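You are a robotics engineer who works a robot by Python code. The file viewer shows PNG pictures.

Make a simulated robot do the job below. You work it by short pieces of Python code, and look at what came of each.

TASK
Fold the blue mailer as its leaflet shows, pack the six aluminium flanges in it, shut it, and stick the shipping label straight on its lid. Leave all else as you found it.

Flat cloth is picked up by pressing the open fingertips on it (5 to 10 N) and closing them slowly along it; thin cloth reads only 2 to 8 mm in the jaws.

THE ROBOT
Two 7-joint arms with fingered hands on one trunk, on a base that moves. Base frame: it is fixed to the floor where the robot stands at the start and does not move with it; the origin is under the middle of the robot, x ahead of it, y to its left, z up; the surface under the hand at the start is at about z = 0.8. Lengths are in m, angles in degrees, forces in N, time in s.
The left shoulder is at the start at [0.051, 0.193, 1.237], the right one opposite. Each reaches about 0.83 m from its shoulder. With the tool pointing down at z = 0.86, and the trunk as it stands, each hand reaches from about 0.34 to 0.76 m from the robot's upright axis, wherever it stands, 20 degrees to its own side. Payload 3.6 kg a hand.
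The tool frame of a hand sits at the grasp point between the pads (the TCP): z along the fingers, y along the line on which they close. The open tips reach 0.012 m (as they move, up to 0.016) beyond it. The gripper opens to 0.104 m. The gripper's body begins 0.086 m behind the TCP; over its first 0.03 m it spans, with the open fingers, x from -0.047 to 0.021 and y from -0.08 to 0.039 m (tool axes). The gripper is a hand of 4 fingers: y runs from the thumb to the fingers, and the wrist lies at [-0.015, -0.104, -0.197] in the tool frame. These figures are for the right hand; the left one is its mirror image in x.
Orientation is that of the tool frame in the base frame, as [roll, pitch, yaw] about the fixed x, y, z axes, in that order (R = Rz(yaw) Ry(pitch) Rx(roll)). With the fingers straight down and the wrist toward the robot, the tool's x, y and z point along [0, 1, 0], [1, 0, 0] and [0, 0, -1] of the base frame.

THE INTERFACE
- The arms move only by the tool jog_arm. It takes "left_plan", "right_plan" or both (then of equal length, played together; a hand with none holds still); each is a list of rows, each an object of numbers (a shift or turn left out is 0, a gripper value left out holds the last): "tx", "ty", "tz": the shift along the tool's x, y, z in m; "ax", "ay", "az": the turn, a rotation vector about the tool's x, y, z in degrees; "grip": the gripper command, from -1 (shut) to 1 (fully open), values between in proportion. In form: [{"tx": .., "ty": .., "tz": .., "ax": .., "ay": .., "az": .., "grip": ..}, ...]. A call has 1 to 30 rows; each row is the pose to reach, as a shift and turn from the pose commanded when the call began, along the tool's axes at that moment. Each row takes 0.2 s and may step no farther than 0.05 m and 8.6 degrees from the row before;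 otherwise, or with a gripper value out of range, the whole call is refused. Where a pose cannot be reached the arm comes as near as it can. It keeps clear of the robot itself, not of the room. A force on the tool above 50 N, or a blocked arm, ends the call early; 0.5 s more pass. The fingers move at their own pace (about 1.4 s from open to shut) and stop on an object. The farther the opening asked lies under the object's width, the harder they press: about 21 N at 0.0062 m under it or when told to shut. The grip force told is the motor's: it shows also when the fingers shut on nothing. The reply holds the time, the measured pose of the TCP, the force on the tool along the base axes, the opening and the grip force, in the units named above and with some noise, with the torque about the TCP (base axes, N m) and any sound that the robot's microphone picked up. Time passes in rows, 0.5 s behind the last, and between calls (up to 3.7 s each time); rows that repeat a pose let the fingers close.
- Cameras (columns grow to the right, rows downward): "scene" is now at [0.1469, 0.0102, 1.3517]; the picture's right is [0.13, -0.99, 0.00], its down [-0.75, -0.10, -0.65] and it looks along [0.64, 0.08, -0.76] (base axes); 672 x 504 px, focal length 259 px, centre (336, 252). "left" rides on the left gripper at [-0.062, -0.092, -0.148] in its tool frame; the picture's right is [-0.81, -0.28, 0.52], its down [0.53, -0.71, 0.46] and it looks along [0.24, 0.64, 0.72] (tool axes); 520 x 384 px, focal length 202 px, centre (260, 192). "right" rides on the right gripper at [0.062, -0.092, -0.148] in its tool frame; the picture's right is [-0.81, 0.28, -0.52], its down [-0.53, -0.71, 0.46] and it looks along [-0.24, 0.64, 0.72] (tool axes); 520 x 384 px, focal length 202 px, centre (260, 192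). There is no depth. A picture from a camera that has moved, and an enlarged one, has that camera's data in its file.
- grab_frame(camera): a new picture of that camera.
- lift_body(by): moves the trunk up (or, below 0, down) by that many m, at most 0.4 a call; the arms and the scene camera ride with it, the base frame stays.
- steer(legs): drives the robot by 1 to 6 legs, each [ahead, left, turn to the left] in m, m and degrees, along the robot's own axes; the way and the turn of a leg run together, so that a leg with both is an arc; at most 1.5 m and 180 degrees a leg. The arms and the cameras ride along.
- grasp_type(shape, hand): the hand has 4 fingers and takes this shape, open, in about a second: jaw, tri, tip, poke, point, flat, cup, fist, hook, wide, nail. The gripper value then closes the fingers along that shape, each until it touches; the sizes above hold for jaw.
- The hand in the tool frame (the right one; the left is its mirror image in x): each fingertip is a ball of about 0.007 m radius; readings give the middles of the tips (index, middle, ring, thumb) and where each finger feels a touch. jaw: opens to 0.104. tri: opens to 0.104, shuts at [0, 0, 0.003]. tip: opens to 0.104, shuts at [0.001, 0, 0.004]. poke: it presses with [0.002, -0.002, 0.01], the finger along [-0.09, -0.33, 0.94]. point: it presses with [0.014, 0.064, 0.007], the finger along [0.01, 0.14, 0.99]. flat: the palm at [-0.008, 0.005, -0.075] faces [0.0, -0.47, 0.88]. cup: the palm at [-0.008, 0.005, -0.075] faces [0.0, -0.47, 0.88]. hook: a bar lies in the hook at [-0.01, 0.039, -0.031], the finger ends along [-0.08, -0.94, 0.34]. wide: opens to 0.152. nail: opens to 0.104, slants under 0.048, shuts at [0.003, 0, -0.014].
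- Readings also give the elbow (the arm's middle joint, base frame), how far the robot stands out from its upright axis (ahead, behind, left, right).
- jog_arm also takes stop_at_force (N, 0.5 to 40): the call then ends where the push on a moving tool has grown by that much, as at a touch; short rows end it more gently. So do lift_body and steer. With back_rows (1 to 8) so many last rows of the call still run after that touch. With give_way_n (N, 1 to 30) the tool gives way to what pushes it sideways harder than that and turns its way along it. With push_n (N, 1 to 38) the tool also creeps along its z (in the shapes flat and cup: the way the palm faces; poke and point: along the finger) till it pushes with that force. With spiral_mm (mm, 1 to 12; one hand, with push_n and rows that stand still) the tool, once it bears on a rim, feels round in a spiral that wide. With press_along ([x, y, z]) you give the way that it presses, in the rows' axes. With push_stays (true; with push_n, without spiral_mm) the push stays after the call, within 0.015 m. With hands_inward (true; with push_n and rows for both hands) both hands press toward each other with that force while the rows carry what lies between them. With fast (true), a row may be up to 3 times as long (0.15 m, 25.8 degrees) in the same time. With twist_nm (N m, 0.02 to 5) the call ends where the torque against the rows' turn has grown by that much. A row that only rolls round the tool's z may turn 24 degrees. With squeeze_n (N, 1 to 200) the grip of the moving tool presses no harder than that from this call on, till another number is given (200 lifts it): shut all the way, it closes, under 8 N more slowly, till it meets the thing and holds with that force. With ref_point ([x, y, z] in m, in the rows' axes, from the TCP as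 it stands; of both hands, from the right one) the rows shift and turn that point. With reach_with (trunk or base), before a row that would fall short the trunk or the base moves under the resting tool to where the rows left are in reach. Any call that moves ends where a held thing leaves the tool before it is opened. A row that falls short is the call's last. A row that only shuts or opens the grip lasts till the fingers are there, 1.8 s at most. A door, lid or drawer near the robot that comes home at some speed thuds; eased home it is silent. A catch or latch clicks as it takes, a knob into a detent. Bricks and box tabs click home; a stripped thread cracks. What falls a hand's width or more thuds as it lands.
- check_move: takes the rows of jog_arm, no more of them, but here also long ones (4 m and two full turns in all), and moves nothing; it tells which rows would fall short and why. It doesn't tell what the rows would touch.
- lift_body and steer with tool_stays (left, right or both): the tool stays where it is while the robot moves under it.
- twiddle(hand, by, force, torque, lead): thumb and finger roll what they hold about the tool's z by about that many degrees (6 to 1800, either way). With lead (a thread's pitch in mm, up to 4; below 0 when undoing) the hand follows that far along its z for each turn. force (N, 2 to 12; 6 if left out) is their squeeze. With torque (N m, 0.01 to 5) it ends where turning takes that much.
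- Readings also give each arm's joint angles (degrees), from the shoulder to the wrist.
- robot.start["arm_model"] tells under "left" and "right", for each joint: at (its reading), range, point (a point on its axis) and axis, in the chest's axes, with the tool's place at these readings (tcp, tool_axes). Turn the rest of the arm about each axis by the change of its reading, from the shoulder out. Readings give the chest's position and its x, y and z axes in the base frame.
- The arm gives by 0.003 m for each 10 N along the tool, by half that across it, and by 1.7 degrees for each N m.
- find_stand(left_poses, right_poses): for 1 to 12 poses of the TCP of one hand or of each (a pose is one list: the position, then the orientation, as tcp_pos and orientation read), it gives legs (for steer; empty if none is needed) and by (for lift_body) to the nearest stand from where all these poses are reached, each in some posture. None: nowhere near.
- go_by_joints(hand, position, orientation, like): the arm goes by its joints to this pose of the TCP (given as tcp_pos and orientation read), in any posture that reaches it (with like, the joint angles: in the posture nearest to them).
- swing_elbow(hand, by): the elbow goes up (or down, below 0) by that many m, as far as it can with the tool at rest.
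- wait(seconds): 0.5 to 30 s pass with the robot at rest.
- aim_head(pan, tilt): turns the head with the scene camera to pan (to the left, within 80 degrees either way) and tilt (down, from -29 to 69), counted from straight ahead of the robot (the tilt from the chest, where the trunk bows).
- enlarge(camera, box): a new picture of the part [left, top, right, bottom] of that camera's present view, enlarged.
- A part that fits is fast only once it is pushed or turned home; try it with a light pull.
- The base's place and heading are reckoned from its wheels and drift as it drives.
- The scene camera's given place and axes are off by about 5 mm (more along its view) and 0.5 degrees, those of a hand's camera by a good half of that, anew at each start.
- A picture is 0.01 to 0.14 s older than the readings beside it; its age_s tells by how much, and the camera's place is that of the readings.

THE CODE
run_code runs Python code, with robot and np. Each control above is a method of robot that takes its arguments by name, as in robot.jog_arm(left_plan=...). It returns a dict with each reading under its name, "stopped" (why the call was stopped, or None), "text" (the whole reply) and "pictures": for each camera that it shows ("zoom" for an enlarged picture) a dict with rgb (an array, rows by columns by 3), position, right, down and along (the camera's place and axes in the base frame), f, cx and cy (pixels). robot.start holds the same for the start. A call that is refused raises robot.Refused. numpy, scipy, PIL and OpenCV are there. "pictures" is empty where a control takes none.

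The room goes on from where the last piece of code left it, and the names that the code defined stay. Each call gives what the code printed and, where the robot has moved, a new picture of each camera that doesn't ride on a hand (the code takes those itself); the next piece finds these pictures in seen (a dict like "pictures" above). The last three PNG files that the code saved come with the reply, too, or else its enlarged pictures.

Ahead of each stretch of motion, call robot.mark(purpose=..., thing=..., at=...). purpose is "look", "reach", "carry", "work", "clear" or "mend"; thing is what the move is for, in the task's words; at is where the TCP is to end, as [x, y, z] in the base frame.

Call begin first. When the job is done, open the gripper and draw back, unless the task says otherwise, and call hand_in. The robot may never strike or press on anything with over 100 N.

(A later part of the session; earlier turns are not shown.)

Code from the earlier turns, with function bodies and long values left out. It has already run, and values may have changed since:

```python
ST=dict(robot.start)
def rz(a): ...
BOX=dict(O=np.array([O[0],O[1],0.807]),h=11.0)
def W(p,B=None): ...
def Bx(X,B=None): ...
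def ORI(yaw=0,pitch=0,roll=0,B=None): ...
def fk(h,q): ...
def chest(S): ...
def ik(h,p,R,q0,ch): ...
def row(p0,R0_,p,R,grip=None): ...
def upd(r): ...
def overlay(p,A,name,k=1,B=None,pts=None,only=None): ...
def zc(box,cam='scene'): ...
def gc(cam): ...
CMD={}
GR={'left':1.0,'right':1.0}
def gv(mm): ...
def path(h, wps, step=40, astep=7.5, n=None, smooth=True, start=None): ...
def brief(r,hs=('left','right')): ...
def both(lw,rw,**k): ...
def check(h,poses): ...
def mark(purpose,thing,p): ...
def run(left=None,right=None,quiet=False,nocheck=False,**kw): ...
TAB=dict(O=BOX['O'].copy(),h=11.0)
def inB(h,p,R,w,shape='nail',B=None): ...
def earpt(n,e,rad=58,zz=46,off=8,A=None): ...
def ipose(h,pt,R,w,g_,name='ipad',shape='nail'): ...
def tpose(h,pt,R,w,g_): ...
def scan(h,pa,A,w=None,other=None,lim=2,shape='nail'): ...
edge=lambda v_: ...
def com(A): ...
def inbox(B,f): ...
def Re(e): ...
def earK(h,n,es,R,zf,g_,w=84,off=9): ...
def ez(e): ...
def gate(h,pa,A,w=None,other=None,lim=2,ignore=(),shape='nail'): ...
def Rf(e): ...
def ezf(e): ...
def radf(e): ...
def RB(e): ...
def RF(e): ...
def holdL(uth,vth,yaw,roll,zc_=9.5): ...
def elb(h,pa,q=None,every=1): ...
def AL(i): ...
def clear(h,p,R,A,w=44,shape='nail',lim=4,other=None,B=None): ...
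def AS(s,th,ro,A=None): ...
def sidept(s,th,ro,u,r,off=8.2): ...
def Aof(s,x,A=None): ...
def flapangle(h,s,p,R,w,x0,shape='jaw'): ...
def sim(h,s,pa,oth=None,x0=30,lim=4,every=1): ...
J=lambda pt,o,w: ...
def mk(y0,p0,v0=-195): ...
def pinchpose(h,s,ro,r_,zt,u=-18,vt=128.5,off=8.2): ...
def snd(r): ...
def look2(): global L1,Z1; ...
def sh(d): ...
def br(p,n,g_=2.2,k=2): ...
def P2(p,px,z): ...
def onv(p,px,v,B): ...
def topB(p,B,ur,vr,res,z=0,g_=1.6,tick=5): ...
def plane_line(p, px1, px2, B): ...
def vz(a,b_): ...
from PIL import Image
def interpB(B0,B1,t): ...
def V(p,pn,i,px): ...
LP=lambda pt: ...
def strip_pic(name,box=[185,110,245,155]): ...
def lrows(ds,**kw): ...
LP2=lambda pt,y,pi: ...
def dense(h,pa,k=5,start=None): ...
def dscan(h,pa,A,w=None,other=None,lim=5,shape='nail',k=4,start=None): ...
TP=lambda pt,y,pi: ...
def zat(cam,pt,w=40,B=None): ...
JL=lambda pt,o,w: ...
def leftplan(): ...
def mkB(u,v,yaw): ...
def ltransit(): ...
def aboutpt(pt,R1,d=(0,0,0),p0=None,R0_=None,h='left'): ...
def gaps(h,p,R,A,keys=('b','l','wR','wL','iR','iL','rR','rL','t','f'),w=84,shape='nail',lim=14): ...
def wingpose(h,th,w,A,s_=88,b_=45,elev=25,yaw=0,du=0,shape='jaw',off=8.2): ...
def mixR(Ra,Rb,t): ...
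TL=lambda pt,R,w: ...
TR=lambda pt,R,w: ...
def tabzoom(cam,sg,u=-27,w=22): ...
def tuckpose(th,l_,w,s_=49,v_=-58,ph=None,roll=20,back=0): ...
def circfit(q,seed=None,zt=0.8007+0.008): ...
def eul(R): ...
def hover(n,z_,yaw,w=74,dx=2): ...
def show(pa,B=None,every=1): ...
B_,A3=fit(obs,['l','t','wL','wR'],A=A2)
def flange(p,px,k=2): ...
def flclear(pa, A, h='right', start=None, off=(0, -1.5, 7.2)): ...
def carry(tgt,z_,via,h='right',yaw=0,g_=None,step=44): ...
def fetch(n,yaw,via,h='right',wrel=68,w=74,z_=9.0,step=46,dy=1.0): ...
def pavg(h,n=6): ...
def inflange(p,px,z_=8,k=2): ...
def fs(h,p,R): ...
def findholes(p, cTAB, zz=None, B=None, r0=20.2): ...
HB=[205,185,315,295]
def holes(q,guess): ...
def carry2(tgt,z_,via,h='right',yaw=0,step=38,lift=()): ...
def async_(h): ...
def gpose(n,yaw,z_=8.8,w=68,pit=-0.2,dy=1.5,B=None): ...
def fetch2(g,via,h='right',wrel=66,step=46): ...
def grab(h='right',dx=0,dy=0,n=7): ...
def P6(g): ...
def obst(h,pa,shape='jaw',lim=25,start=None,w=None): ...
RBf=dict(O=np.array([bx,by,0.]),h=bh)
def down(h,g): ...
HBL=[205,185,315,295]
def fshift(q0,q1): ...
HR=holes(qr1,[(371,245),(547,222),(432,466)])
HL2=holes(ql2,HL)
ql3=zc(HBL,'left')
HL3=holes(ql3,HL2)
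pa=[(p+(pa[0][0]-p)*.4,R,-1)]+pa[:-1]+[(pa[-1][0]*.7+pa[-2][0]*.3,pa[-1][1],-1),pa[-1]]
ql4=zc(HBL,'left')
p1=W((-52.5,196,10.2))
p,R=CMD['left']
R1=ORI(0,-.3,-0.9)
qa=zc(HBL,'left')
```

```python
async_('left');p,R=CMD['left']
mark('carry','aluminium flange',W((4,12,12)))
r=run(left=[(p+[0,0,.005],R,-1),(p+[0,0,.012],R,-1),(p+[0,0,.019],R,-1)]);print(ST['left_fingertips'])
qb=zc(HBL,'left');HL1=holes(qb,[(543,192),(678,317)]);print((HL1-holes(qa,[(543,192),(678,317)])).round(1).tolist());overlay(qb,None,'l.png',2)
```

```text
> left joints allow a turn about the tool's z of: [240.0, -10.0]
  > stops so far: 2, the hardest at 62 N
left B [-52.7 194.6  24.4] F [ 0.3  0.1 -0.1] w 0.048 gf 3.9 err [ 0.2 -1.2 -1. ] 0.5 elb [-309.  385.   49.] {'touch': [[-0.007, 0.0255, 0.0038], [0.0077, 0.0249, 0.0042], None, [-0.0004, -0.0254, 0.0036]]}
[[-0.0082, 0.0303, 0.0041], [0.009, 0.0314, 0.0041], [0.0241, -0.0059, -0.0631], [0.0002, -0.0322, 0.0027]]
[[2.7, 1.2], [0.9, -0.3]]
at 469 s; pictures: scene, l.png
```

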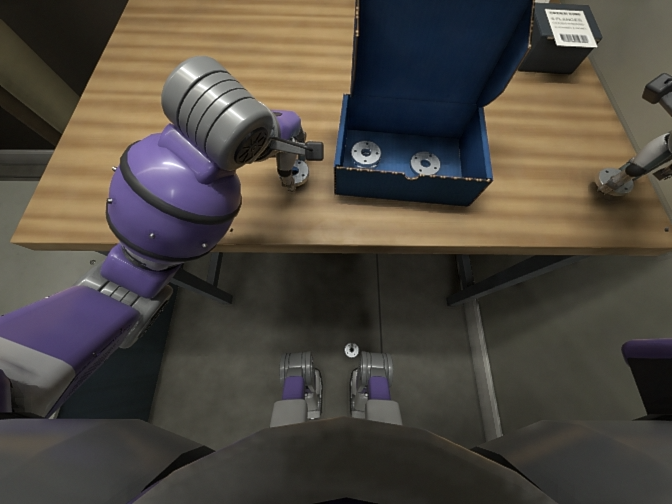

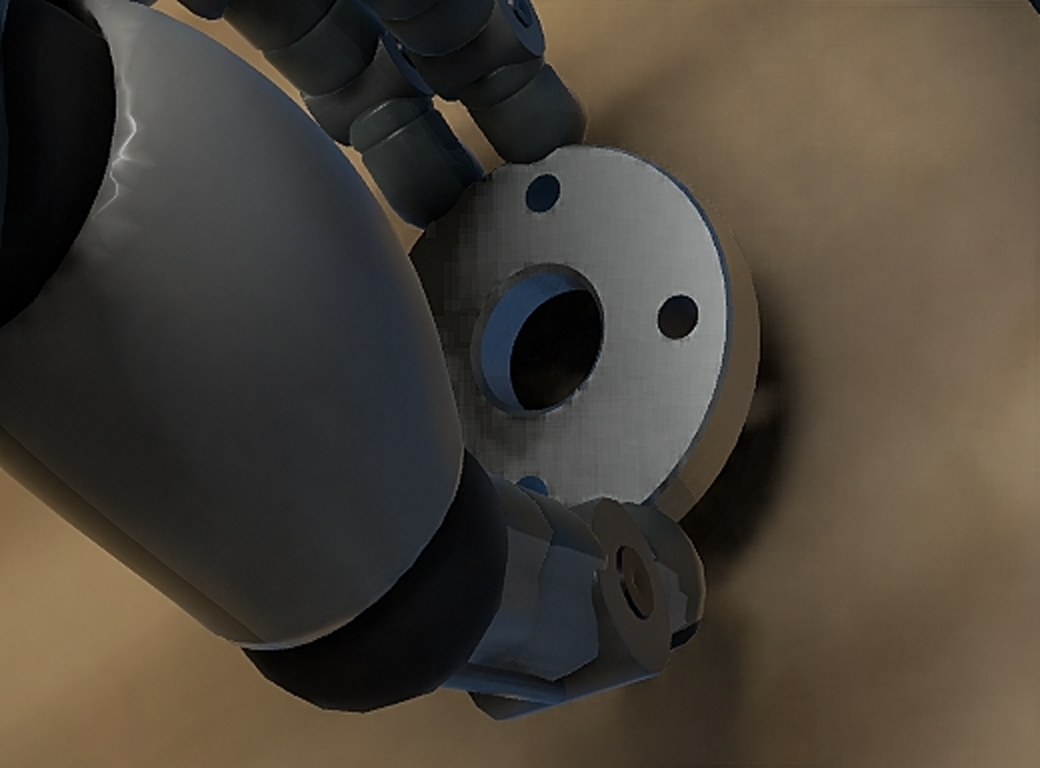

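```python
r=upd(robot.lift_body(by=0.085));brief(r);snd(r)
async_('left');async_('right')
qb=zc(HBL,'left');print((holes(qb,HL1)-HL1).round(1).tolist());qr3=zc(HB,'right');print((holes(qr3,HR)-HR).round(1).tolist())
q=zat('scene',(5,12,8),130);c1,i1=findholes(q,(5,68),BOX['O'][2]+.016,BOX);c2,i2=findholes(q,(2,-44),BOX['O'][2]+.008,BOX);print(c1,c2)
Image.fromarray(np.hstack([i1,i2])).save('z.png');overlay(q,A3,'s.png',2)
tg=((c1[0]+c2[0])/2-6,(c1[1]+c2[1])/2)
def carry3(tgt,z_,via,h,R1,step=36):
    p,R=CMD[h];g_=GR[h]
    wp=[(W(v_[:3]),mixR(R,R1,v_[3]),g_) for v_ in via]+[(W((tgt[0]-2,tgt[1],z_+46)),R1,g_)]
    pa=path(h,wp,step=step);pa=[(p+(pa[0][0]-p)*.4,mixR(R,pa[0][1],.4),g_)]+pa
    return pa+[(W((tgt[0],tgt[1],z_+24)),R1,g_),(W((tgt[0],tgt[1],z_+14)),R1,g_)]
pa=carry3(tg,11.2,[(-56,130,110,.5),(-52,70,108,1),(-26,24,94,1)],'left',ORI(0,-.3,-.9))
print(check('left',pa));dscan('left',pa,A3,w=52,shape='jaw',lim=14);flclear(pa,A3,'left');elb('left',pa,every=3);print(clear('left',W((*tg,11)),pa[-1][1],A3,64,'jaw',14))
```

```text
> stops so far: 2, the hardest at 62 N
left B [-52.1 195.2 107.6] F [-0.1  0.  -0.2] w 0.048 gf 4.3 err [ 0.8 -0.6 82.2] 0.8 elb [-330.  342.  114.] {'touch': [[-0.0073, 0.0254, 0.0043], [0.0076, 0.0257, 0.0041], None, [0.0012, -0.026, 0.0032]]}
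right B [ -17.6 -361.6  113.4] F [-0.1 -0.5 -0.2] w 0.0477 gf 4.1 err [-1.2  0.6 84.7] 0.3 elb [-333. -289.  152.] {'touch': [[0.0075, 0.0244, 0.0034], [-0.0085, 0.0238, 0.004], None, [-0.0018, -0.0276, 0.0036]]}
SOUND: []
[[-2.0, -0.9], [-2.4, -0.4]]
[[2.6, 3.8], [-0.3, -0.8], [4.5, 1.7]]
[ 7.   69.75  5.7 ] [  1.   -41.25   5.7 ]
every row is in reach
left 10 rows {'mid/wL': (14, 3.25), 'ring/wL': (11, 3.75)}
flange {'base': (np.float64(13.6), 9.75)}
[-253.  328.  115.] [-95. 178. 307.] 0.0 [  46.   12.  -30.  127.    6. -106.   29.]
[-239.  271.  118.] [-107.   96.  307.] 0.0 [  49.    2.  -41.  122.   -4. -108.   35.]
[-217.  222.  137.] [-79.  15. 285.] 0.0 [  55.   -7.  -48.  103.   -7. -100.   42.]
[-230.  224.  128.] [-62.   8. 223.] 0.0 [ 52.  -6. -48.  93.  -9. -88.  43.]
{'tpad/base': 1, 'ipad/base': 0, 'tdist/base': 11, 'ringpad/base': 5, 'midpad/base': 1, 'tpad/table': 3, 'ipad/table': 2, 'tdist/table': 13, 'ringpad/table': 7, 'midpad/table': 3}
at 470 s; pictures: scene, z.png, s.png
```

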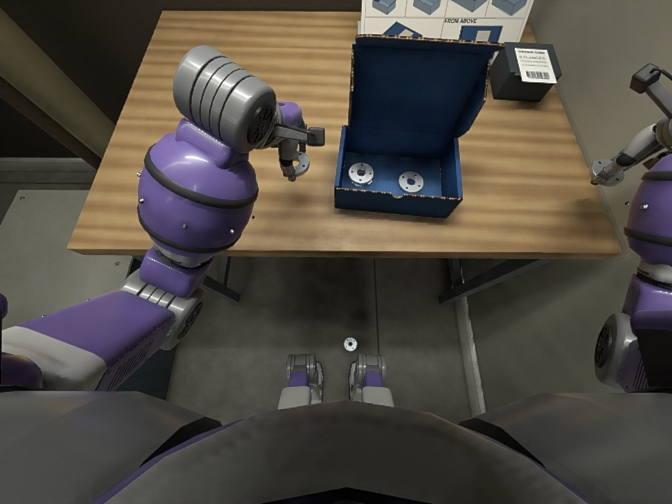

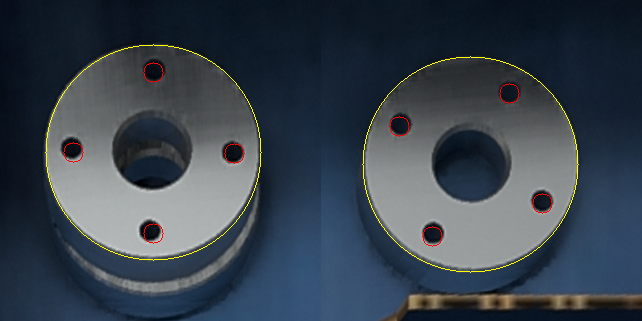

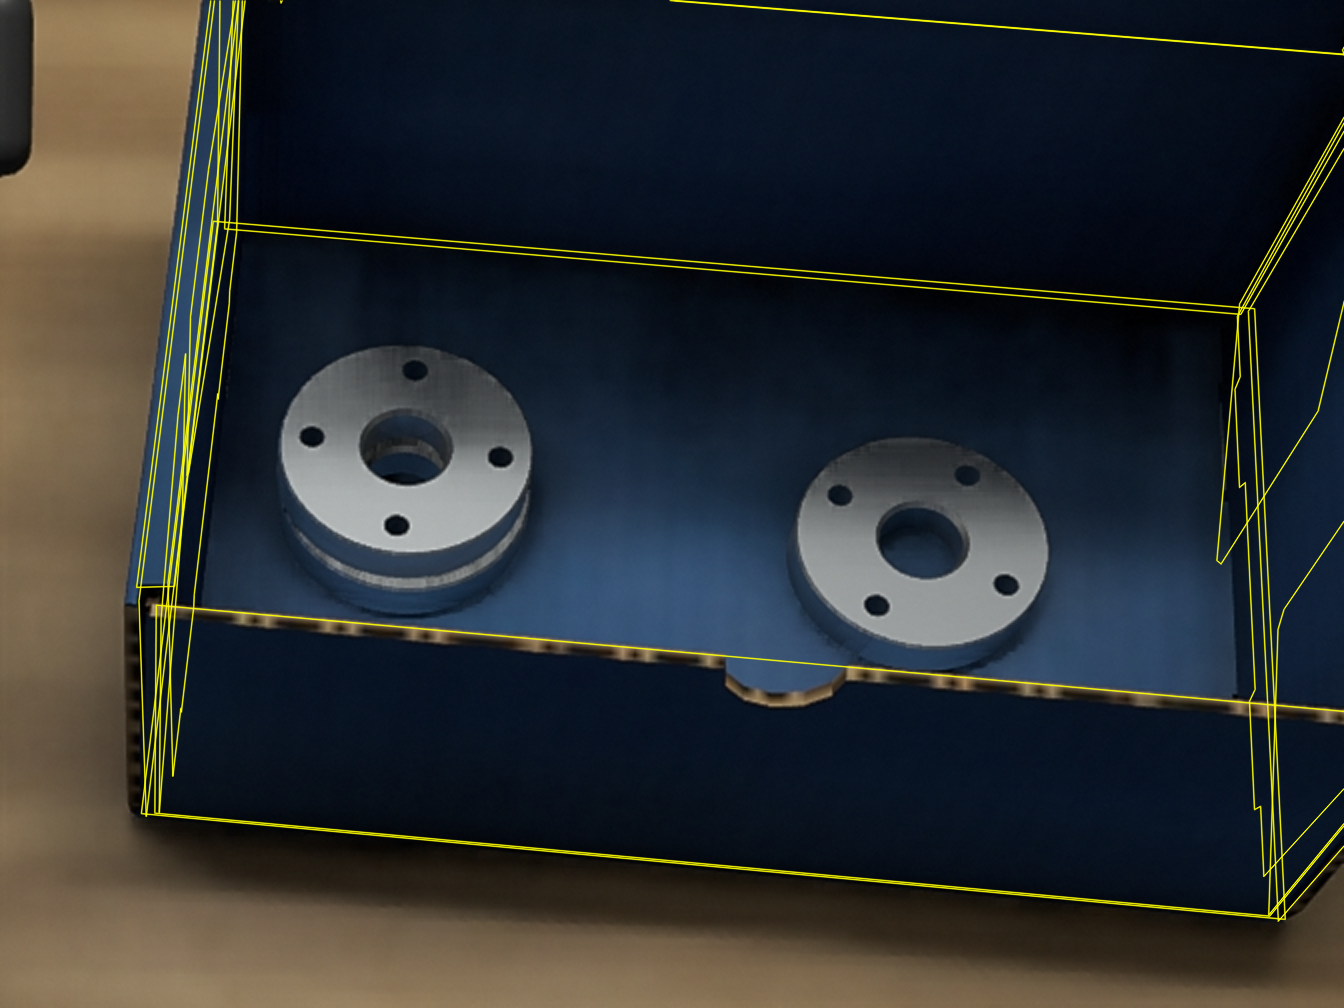

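```python
R1=ORI(-6,-.3,-.9);tg=(c2[0]+.5,c2[1]-1)
pa=carry3(tg,19.2,[(-58,130,110,.3),(-56,60,108,.7),(-28,-10,96,1)],'left',R1);pa=pa[:-1]+[(W((*tg,27)),R1,-1),(W((*tg,19.8)),R1,-1)]
ck=check('left',pa);print(ck);res=dscan('left',pa,A3,w=52,shape='jaw',lim=14);flclear(pa,A3,'left');elb('left',pa,every=4);elb('left',pa[-1:])
if ck.startswith('every') and min([v_[0] for v_ in res.values()]+[99])>6:
    mark('carry','aluminium flange',pa[-1][0])
    r=run(left=pa);snd(r);overlay(zc(HBL,'left'),None,'l.png',2)
```

```text
every row is in reach
left 12 rows {'midpad/base': (9, 11.0), 'tpad/base': (10, 11.0), 'ipad/base': (9, 11.0), 'midpad/table': (12, 11.0), 'tpad/table': (12, 11.0), 'ipad/table': (11, 11.0), 'ringpad/base': (13, 11.0)}
flange {'base': (np.float64(8.2), 11.75)}
[-253.  328.  115.] [-95. 179. 307.] 0.0 [  46.   12.  -30.  127.    6. -106.   29.]
[-235.  252.  121.] [-108.   68.  306.] 0.0 [  50.   -1.  -44.  118.   -4. -107.   34.]
[-205.  189.  155.] [-62. -38. 263.] 0.0 [ 59. -13. -52.  88.  -5. -90.  42.]
[-237.  177.  138.] [-60. -39. 217.] 0.0 [ 52. -15. -47.  83. -12. -82.  38.]
  > left joints allow a turn about the tool's z of: [110.0, -50.0]
  > stops so far: 2, the hardest at 62 N
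left B [  2.6 -43.1  21.6] F [ 0.4  0.1 -0.5] w 0.048 gf 4.5 err [ 1.1 -0.8  1.8] 0.3 elb [-199.  259.  215.] {'touch': [[-0.0072, 0.0243, 0.0043], [0.0076, 0.0261, 0.0044], None, [0.0013, -0.0251, 0.003]]}
SOUND: []
at 473 s; pictures: scene, l.png
```

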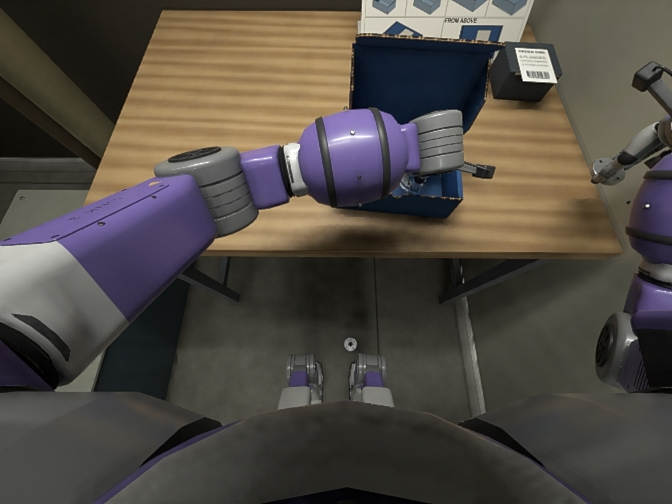

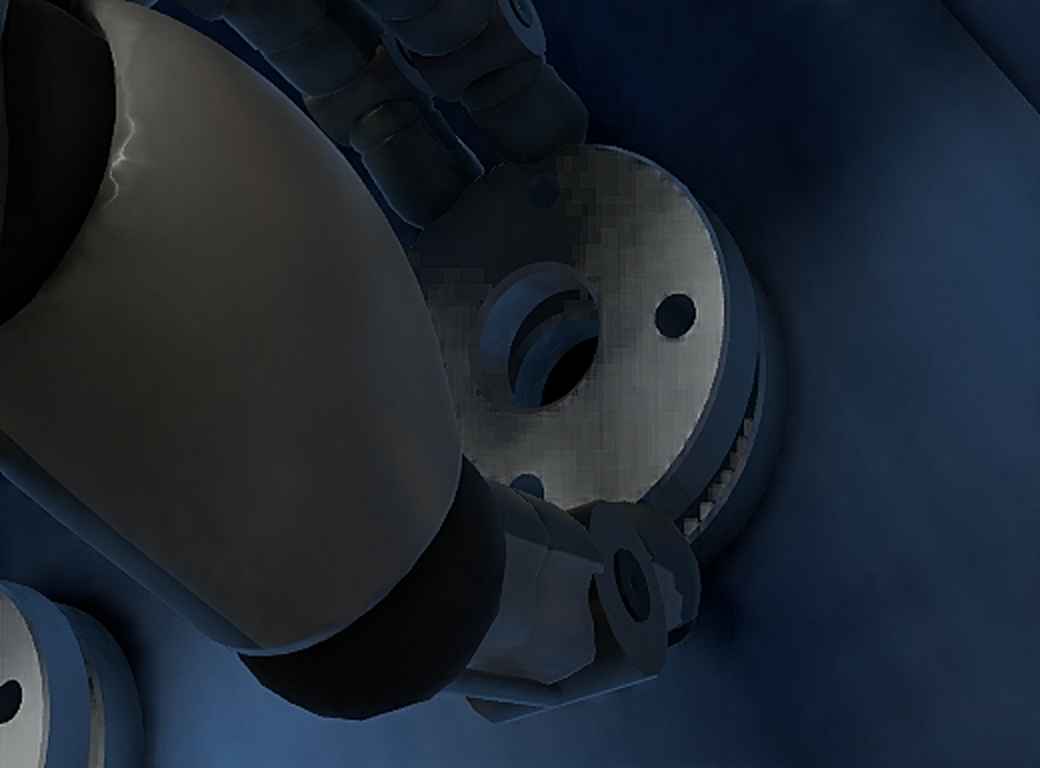

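```python
async_('left');p,R=CMD['left'];p1=p+[0,0,-.0018]+rz(BOX['h'])@[-.001,.001,0]
up=[(p1,R,-1),(p1,R,gv(64)),(p1+[0,0,.012],R,gv(64))]
kP=(W((-30,300,130),TAB),ORI(-10,0,0,TAB),gv(70))
pll=up+path('left',[(W((-8,-34,76)),R,gv(64)),(W((-36,8,108)),R,gv(64)),(W((-62,90,114)),R,gv(66)),(W((-70,190,120)),mixR(R,kP[1],.5),gv(68)),kP],start=up[-1],step=47)
tg=(c1[0]+1.5,c1[1]-4.5);R1=ORI(0,-.2,0)
prr=carry3(tg,27.2,[(-52,-230,113,.55),(-62,-130,111,.9),(-56,-40,109,1),(-20,42,102,1)],'right',R1,step=40);prr=prr[:-1]+[(W((*tg,34)),R1,-1),(W((*tg,27.8)),R1,-1)]
prr=[(CMD['right'][0],CMD['right'][1],-1)]*4+prr
print(len(pll),len(prr),check('left',pll),check('right',prr))
dscan('left',pll[3:],A3,shape='jaw',lim=12,start=pll[2]);dscan('right',prr,A3,w=52,shape='jaw',lim=12);flclear(prr,A3)
def gap(pll,prr,wl=66,wr=52):
    m=[]
    for i in range(max(len(pll),len(prr))):
        a=inB('right',*prr[min(i,len(prr)-1)][:2],wr,'jaw');b=inB('left',*pll[min(i,len(pll)-1)][:2],wl,'jaw')
        m.append(int((np.linalg.norm(a[1][:,None]-b[1][None],axis=-1)-a[2][:,None]-b[2][None]).min()))
    print('gap',m);return min(m)
gap(pll,prr)
```

```text
13 21 every row is in reach right hand would fall short: row 14, 15, 16, 17, 18, 19, 20, 21 (row 14: the arm would meet the other arm; short by 0.029 m and 2.0 degrees; the last pose is in reach with the trunk moved by -0.1 m; with reach_with the robot looks for a place from which the rows are in reach)
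left 10 rows {}
right 21 rows {'ring/l': (11, 18.5), 'mid/l': (11, 18.75), 'iprox/b': (12, 18.75), 'ring/b': (11, 18.75), 'mid/b': (11, 18.75), 'iprox/l': (12, 18.75)}
flange {}
gap [156, 156, 151, 146, 157, 180, 191, 200, 210, 222, 234, 248, 257, 224, 192, 163, 147, 151, 155, 156, 157]
at 473 s; pictures: scene
```

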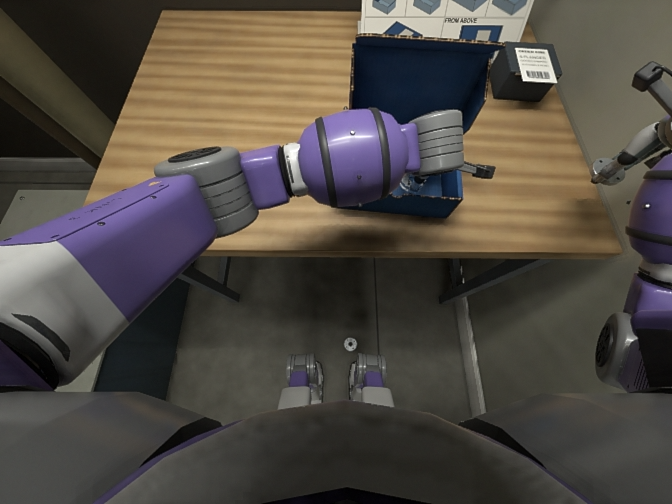

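```python
def check2(pll,prr):
    N=max(len(pll),len(prr));a=pll+[pll[-1]]*(N-len(pll));b=prr+[prr[-1]]*(N-len(prr))
    idx=sorted(set(np.linspace(0,N-1,min(30,N)).round().astype(int)))
    r=robot.check_move(left_plan=[row(*CMD['left'],*a[i][:2]) for i in idx],right_plan=[row(*CMD['right'],*b[i][:2]) for i in idx]);return r['text'].split('\nt:')[0][:600]
ck=check2(pll,prr);print(ck)
if ck.startswith('every'):
    mark('carry','aluminium flange',prr[-1][0])
    r=run(left=pll,right=prr,nocheck=True);snd(r);overlay(zc(HB,'right'),None,'r.png',2)
```

```text
every row is in reach
left fingertips at the last pose, as now bent (base frame): [[0.424, 0.466, 0.928], [0.425, 0.484, 0.928], [0.387, 0.5, 0.995], [0.362, 0.474, 0.929]]
right fingertips at the last pose, as now bent (base frame): [[0.558, 0.236, 0.826], [0.56, 0.219, 0.826], [0.527, 0.199, 0.893], [0.495, 0.221, 0.827]]
  > left joints allow a turn about the tool's z of: [230.0, -100.0]
  > right joints allow a turn about the tool's z of: [70.0, -220.0]
  > stops so far: 2, the hardest at 62 N
left B [-102.   326.1  128.9] F [ 0.7 -0.2  0.2] w 0.0688 gf 0.0 err [-0.3 -0.4 -1.1] 0.4 elb [-389.  570.  327.] {}
right B [ 8.4 65.5 29.2] F [-0.1 -0.2  2.1] w 0.0475 gf 4.1 err [-0.1  0.3  1.4] 0.3 elb [-273. -150.  119.] {'touch': [[0.0067, 0.0238, 0.004], [-0.0089, 0.0243, 0.0041], None, [-0.0011, -0.0279, 0.0029]]}
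SOUND: []
at 478 s; pictures: scene, r.png
```

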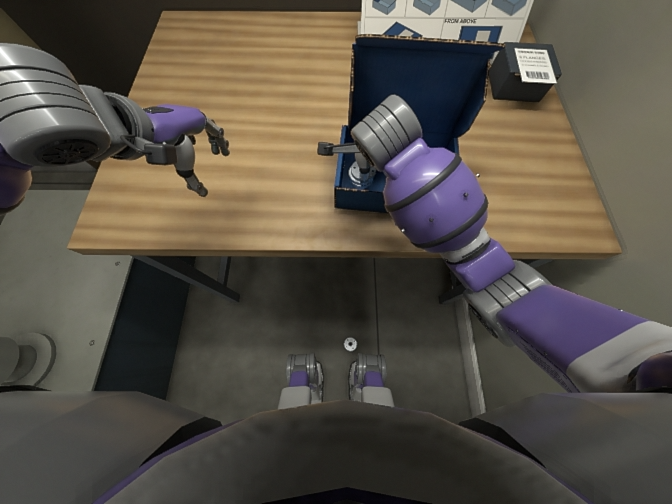

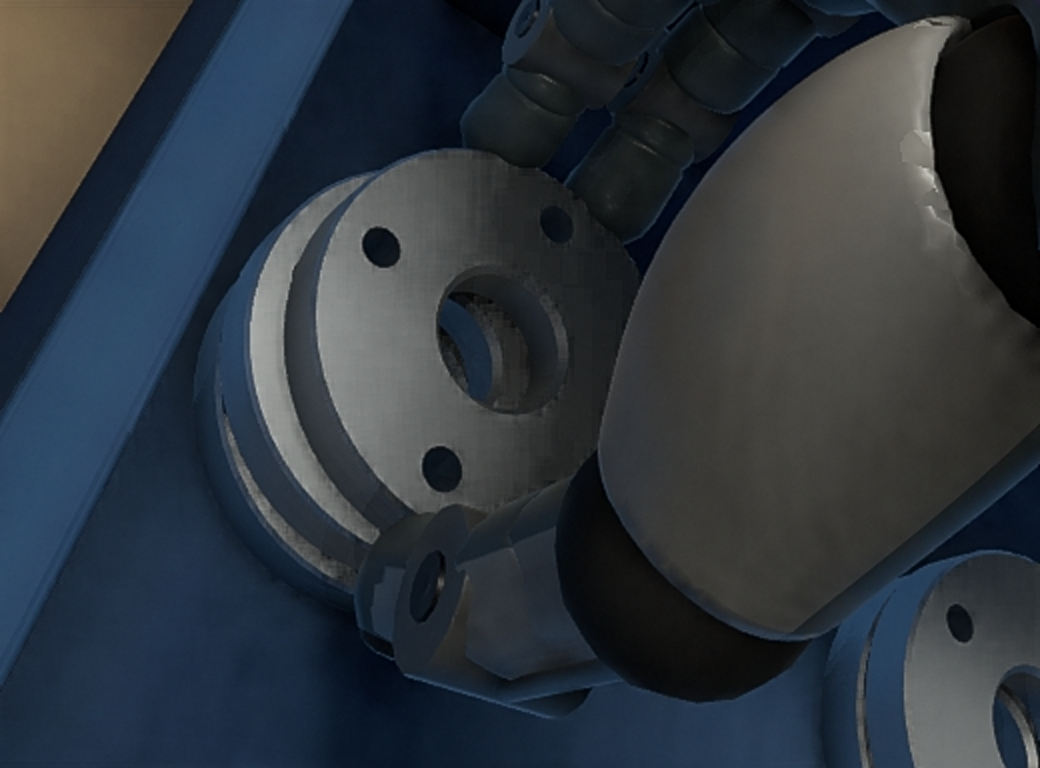

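```python
async_('right');p,R=CMD['right'];up=[(p,R,gv(64)),(p+[0,0,.012],R,gv(64))]
gR=(W((-50,-230,130),TAB),ORI(15,0,0,TAB),gv(70))
prr=up+path('right',[(W((0,58,78)),R,gv(64)),(W((-30,20,106)),R,gv(64)),(W((-66,-60,114)),R,gv(66)),gR],start=up[-1],step=47)
print(check('right',prr));dscan('right',prr[2:],A3,shape='jaw',lim=12,start=prr[1])
mark('mend','fallen aluminium flange',gR[0])
r=run(right=prr);snd(r)
overlay(zat('scene',(5,12,8),130),A3,'z.png',2)
upd(robot.aim_head(pan=80,tilt=45));overlay(gc('scene'),None,'l.png',2)
```

```text
every row is in reach
right 7 rows {}
  > right joints allow a turn about the tool's z of: [60.0, -200.0]
  > stops so far: 2, the hardest at 62 N
right B [ -70.6 -202.4  130.2] F [-0.4  0.2  0.4] w 0.0703 gf 0.1 err [0.6 0.6 0.2] 0.1 elb [-400. -347.  191.] {}
SOUND: []
at 483 s; pictures: scene, z.png, l.png
```

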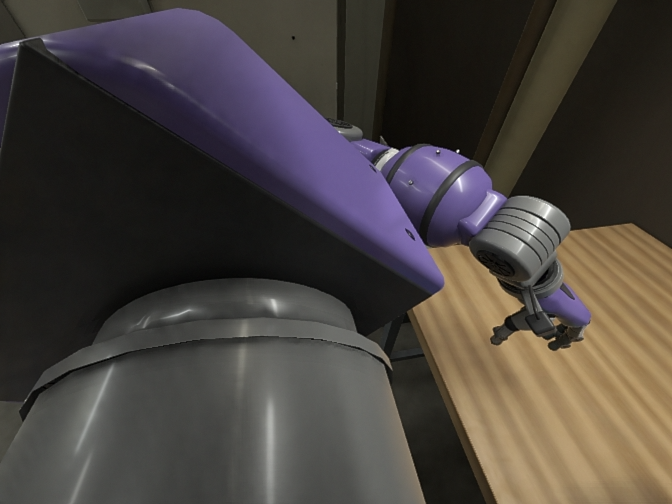

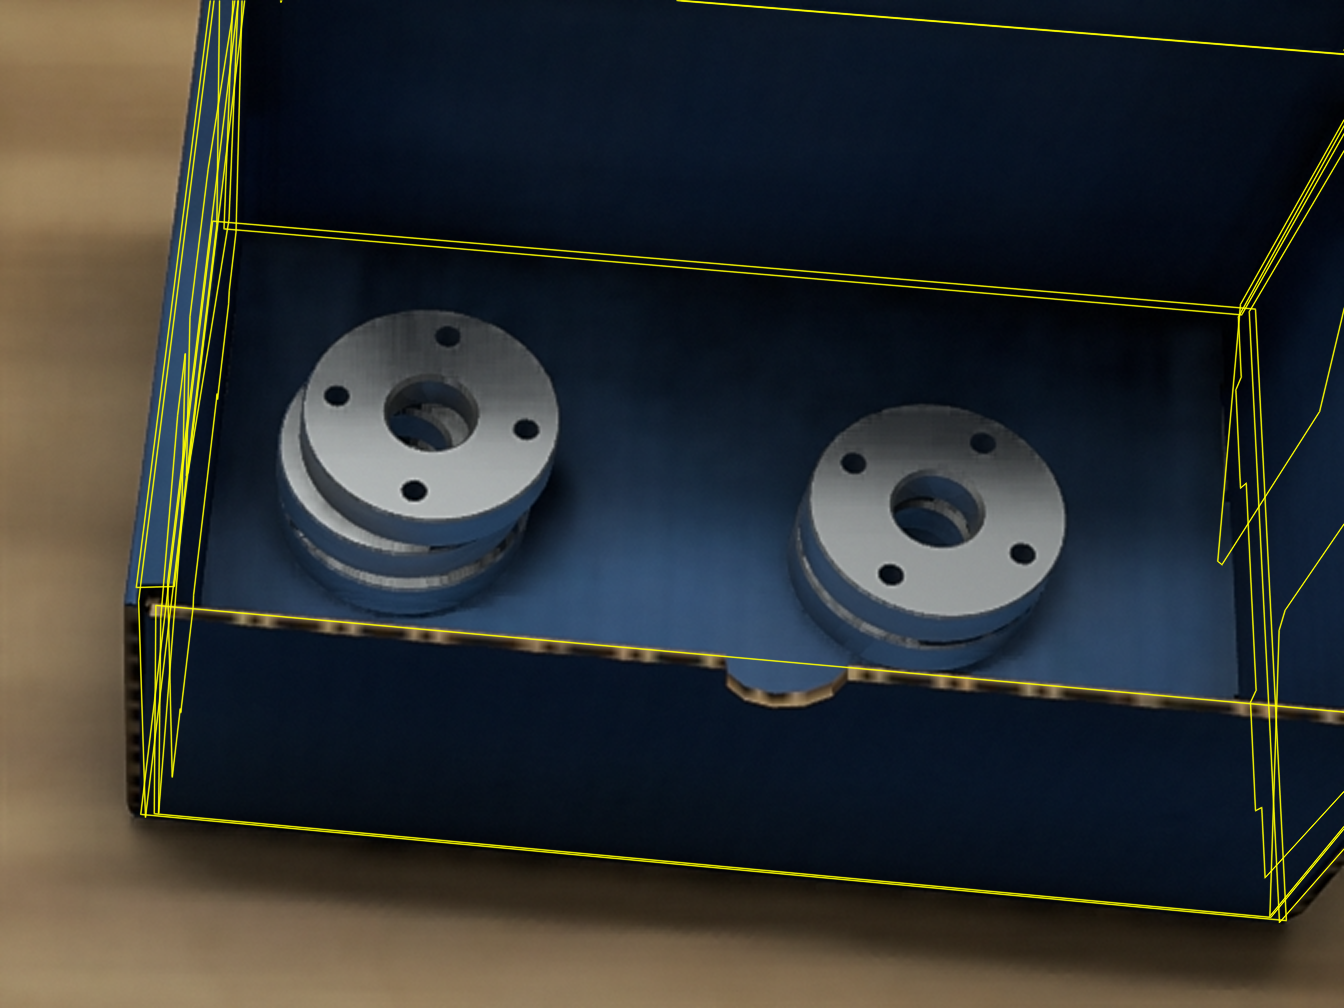

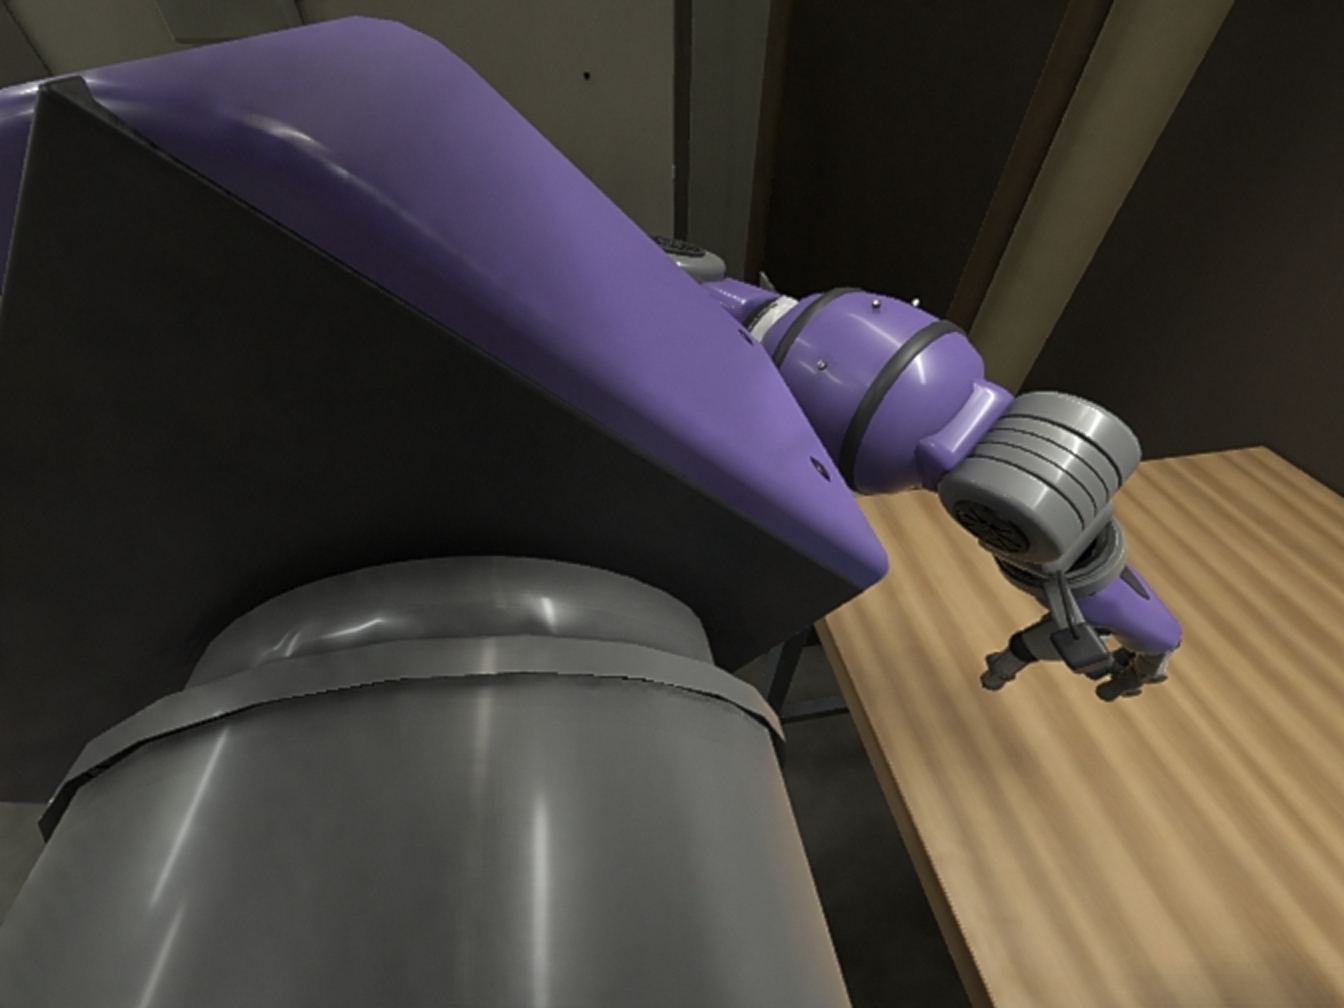

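```python
mark('mend','fallen aluminium flange',W((-330,-230,-300),TAB))
upd(robot.aim_head(pan=0,tilt=69));t0=ST['t']
r=upd(robot.steer(legs=[[-0.27,0,0]]));brief(r);print(ST['t']-t0,ST['robot x, y, heading'],ST['stands out'])
def body():
    global RBf
    bx,by,bh=ST['robot x, y, heading'];RBf=dict(O=np.array([bx,by,0.]),h=bh);A_=np.array(ST['chest axes'])
    print('base TAB',Bx([bx,by,0],TAB).round()[:2],'chest',Bx(ST['chest position'],RBf).round(),'bow',round(np.degrees(np.arcsin(-A_[0][2])),1),'out',ST['stands out'],'travel',ST['trunk travel left (down, up)'],'L',Bx(ST['left_tcp_pos'],RBf).round(),'R',Bx(ST['right_tcp_pos'],RBf).round(),'elbows',Bx(ST['left_elbow'],RBf).round(),Bx(ST['right_elbow'],RBf).round())
body()
if not r['stopped']:
    r=upd(robot.lift_body(by=-0.26));brief(r,[]);body()
ps=gc('scene');overlay(ps,None,'s.png',2);print(Bx(ps['position'],RBf))
```

```text
STOPPED: stopped in leg 1: the robot was blocked (the scanner: something stands in the base's way); the commanded pose is now the measured one
  > stops so far: 3, the hardest at 62 N
  > stopped in leg 1: the robot was blocked (the scanner: something stands in the base's way); the commanded pose is now the measured one
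left B [-181.4  318.4  128.7] F [-0.   0.6 -0.6] w 0.0688 gf 0.1 err [-79.7  -8.   -1.3] 0.3 elb [-470.  563.  328.] {}
right B [-151.  -210.7  130.9] F [0.5 0.3 0.3] w 0.0703 gf 0.0 err [-79.8  -7.6   0.9] 0.2 elb [-479. -355.  190.] {}
4.7000000000000455 [-0.0552, 0.1689, 11.4] [0.493, 0.26, 0.553, 0.505]
base TAB [-529.   87.] chest [  46.   -2. 1207.] bow 25.6 out [0.493, 0.26, 0.553, 0.505] travel [-0.429, 0.107] L [420. 209. 932.] R [ 397. -320.  934.] elbows [ 158.  482. 1131.] [  56. -430.  993.]
[ 137.6942   -2.5353 1290.5663]
at 490 s; pictures: scene, s.png
```

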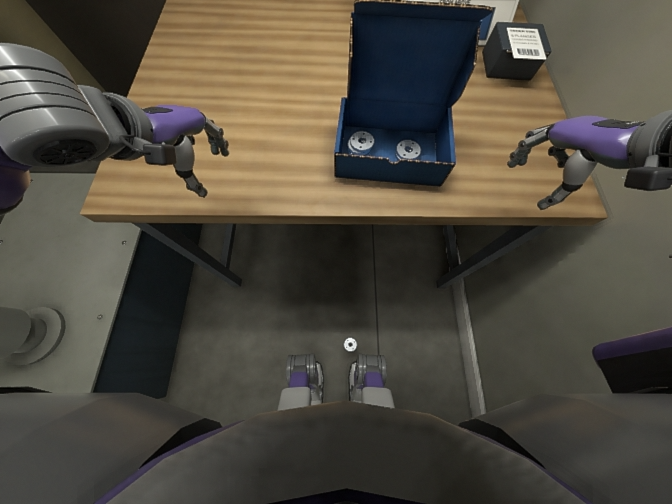

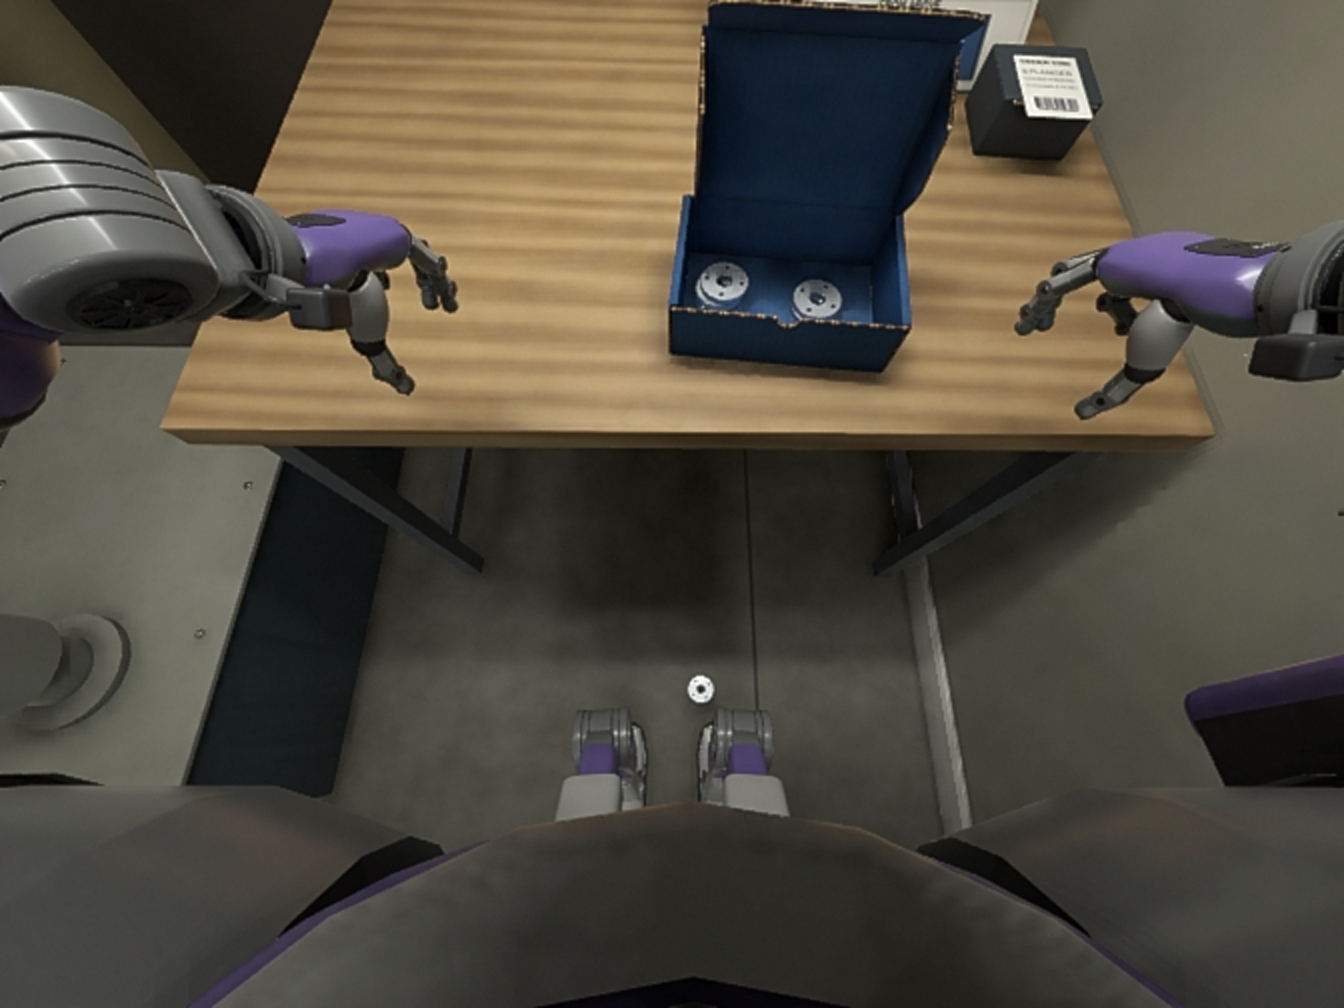

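```python
async_('left');async_('right');body()
gl=(W((335,150,915),RBf),ORI(-5,0,0,RBf),gv(70));gr=(W((335,-150,915),RBf),ORI(5,0,0,RBf),gv(70))
b=both([gl],[gr]);print(check2(b['left'],b['right'])[:200])
for h in('left','right'):
    q=np.array(ST[h+'_joint angles'],float)
    for p,R,g_ in b[h]: q,e,P=ik(h,p,R,q,chest(ST))
    print(h,q.round(),Bx(P[3],RBf).round(),e)
    sg=1;q0=np.array([35,5,-15,130,0,-105,15.]);q,e,P=ik(h,*b[h][-1][:2],q0,chest(ST));print('  low',q.round(),Bx(P[3],RBf).round(),round(e,2))
```

```text
base TAB [-529.   87.] chest [  46.   -2. 1207.] bow 25.6 out [0.493, 0.26, 0.553, 0.505] travel [-0.429, 0.107] L [420. 209. 932.] R [ 397. -320.  934.] elbows [ 158.  482. 1131.] [  56. -430.  993.]
left hand would fall short: row 2, 3, 4, 5 (row 2: joint 4 at its end (1 is at the shoulder); short by 0.009 m and 0.0 degrees; the last pose is in reach with the trunk moved by 0.1 m; with reach_with
left [  34.   24.  -17.  144.   21. -115.   29.] [135. 311. 917.] 39.159436457933275
  low [  34.   24.  -17.  144.   21. -115.   29.] [135. 310. 917.] 39.16
right [  35.   25.  -19.  144.   20. -115.   31.] [ 138. -316.  919.] 38.5452353825638
  low [  35.   25.  -19.  144.   20. -115.   31.] [ 138. -316.  919.] 38.55
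at 490 s; pictures: scene
```

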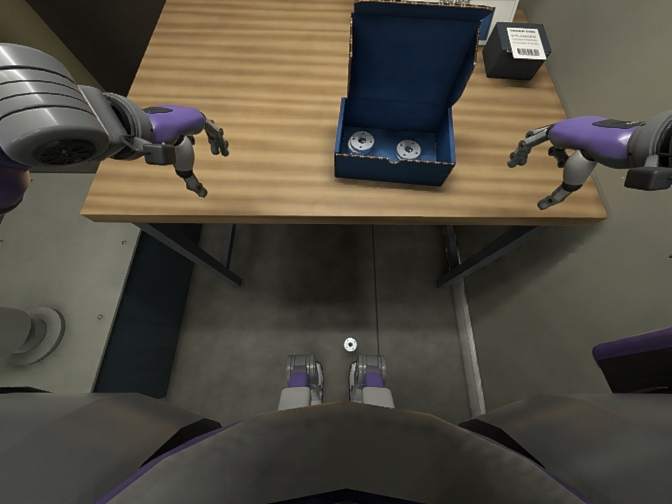

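```python
mark('mend','fallen aluminium flange',W((345,-130,900),RBf))
r=upd(robot.lift_body(by=0.10,tool_stays='both'));brief(r,[]);body();async_('left');async_('right')
gl=(W((345,130,900),RBf),ORI(-3,0,0,RBf),gv(70));gr=(W((345,-130,900),RBf),ORI(3,0,0,RBf),gv(70))
b=both([gl],[gr]);ck=check2(b['left'],b['right']);print(ck[:200]);gap(b['left'],b['right'])
for h in('left','right'):
    dscan(h,b[h],A3,shape='jaw',lim=20)
    q=np.array(ST[h+'_joint angles'],float)
    for p,R,g_ in b[h]: q,e,P=ik(h,p,R,q,chest(ST))
    print(h,q.round(),Bx(P[3],RBf).round(),e)
    q0=np.array([15,0,-15,130,0,-105,15.]);q,e,P=ik(h,*b[h][-1][:2],q0,chest(ST));print('  low',q.round(),Bx(P[3],RBf).round(),round(e,2))
```

```text
> stops so far: 3, the hardest at 62 N
base TAB [-529.   87.] chest [  -8.   -3. 1309.] bow 9.0 out [0.492, 0.26, 0.529, 0.459] travel [-0.529, 0.007] L [420. 210. 930.] R [ 398. -321.  931.] elbows [ 133.  455. 1193.] [  19. -388. 1064.]
every row is in reach
left fingertips at the last pose, as now bent (base frame): [[0.3, 0.362, 0.897], [0.297, 0.379, 0.897], [0.247, 0.388, 0.957], [0.215, 0.358, 0.898]]
right fingertips at the las
gap [359, 307, 256, 205, 155, 104]
left 6 rows {}
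left [ 44.  52. -75. 129.  10. -76.  76.] [ 140.  419. 1135.] 0.0003762667161935726
  low [ -3.   4. -10. 129.  -4. -80.   8.] [-24. 206. 995.] 0.0
right 6 rows {}
right [  2.  19. -22. 129.  -1. -81.  26.] [   2. -286. 1006.] 0.0009592395693044403
  low [ -2.   3. -11. 129.  -5. -80.   8.] [ -23. -207.  994.] 0.0
at 492 s; pictures: scene
```

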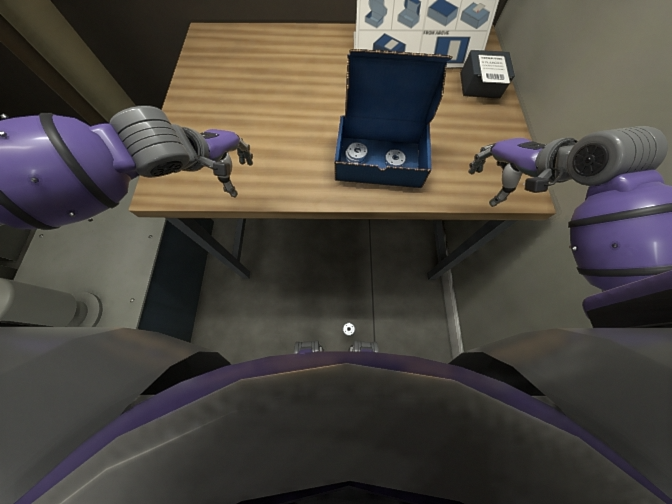

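```python
def jpath(h,q1,n=12):
    q0=np.array(ST[h+'_joint angles'],float);c,A_=chest(ST);out=[];el=[]
    for t in np.linspace(0,1,n+1)[1:]:
        a,b_,P=fk(h,q0*(1-t)+q1*t);out.append((c+A_@a,A_@b_,GR[h]));el.append(Bx(P[3]@A_.T+c,RBf).round())
    return out,el
G={'left':(W((325,140,900),RBf),ORI(-3,0,0,RBf)),'right':(W((325,-140,900),RBf),ORI(3,0,0,RBf))};Q={}
for h in G:
    q,e,P=ik(h,*G[h],np.array([-3,6,-10,129,-4,-80,8.]),chest(ST));Q[h]=q;pa,el=jpath(h,q);print(h,q.round(),[Bx(x[0],RBf).round().tolist() for x in pa[::3]],el[-1]);res=dscan(h,pa,A3,shape='jaw',lim=25);assert not res
for h in G:
    r=upd(robot.go_by_joints(hand=h,position=list(G[h][0]),orientation=list(eul(G[h][1])),like=[float(x) for x in Q[h]]));brief(r,[])
body();async_('left');async_('right')
```

```text
left [ -7.   6. -10. 132.  -2. -79.   9.] [[418.0, 172.0, 930.0], [407.0, 88.0, 940.0], [395.0, 61.0, 949.0], [369.0, 94.0, 931.0]] [-44. 219. 999.]
left 12 rows {}
right [ -6.   6. -11. 132.  -3. -79.   9.] [[389.0, -305.0, 920.0], [368.0, -256.0, 894.0], [350.0, -208.0, 885.0], [334.0, -165.0, 890.0]] [ -44. -220.  998.]
right 12 rows {}
  > stops so far: 3, the hardest at 62 N
  > stops so far: 3, the hardest at 62 N
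base TAB [-529.   87.] chest [  -9.   -2. 1309.] bow 8.9 out [0.397, 0.26, 0.283, 0.283] travel [-0.529, 0.007] L [325. 139. 901.] R [ 325. -140.  899.] elbows [-41. 226. 998.] [ -43. -231. 1000.]
at 496 s; pictures: scene
```

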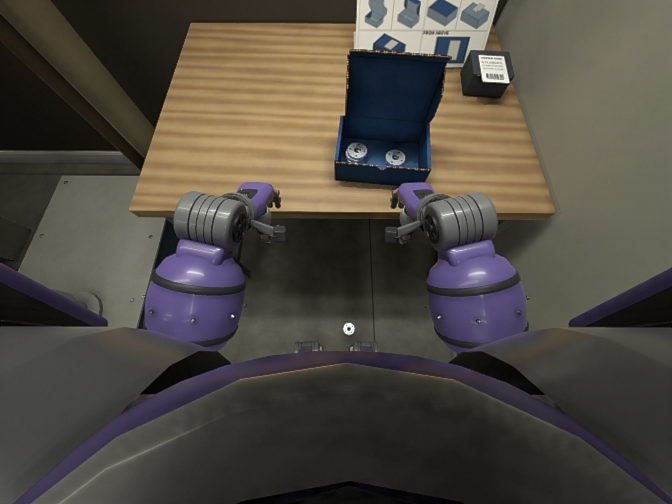

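```python
t0=ST['t'];h0=ST['robot x, y, heading'][2]
r=upd(robot.steer(legs=[[0.07,0,0],[0,0,90-(h0-11)]]));brief(r,[]);print(ST['t']-t0);body();async_('left');async_('right')
ps=gc('scene');overlay(ps,None,'s.png',2);overlay(gc('right'),None,'r.png',2)
```

```text
> stops so far: 3, the hardest at 62 N
4.800000000000011
base TAB [-458.   84.] chest [  -8.   -0. 1309.] bow 8.9 out [0.397, 0.26, 0.284, 0.283] travel [-0.528, 0.008] L [327. 144. 900.] R [ 327. -137.  900.] elbows [-44. 227. 998.] [ -40. -229.  998.]
at 501 s; pictures: scene, s.png, r.png
```

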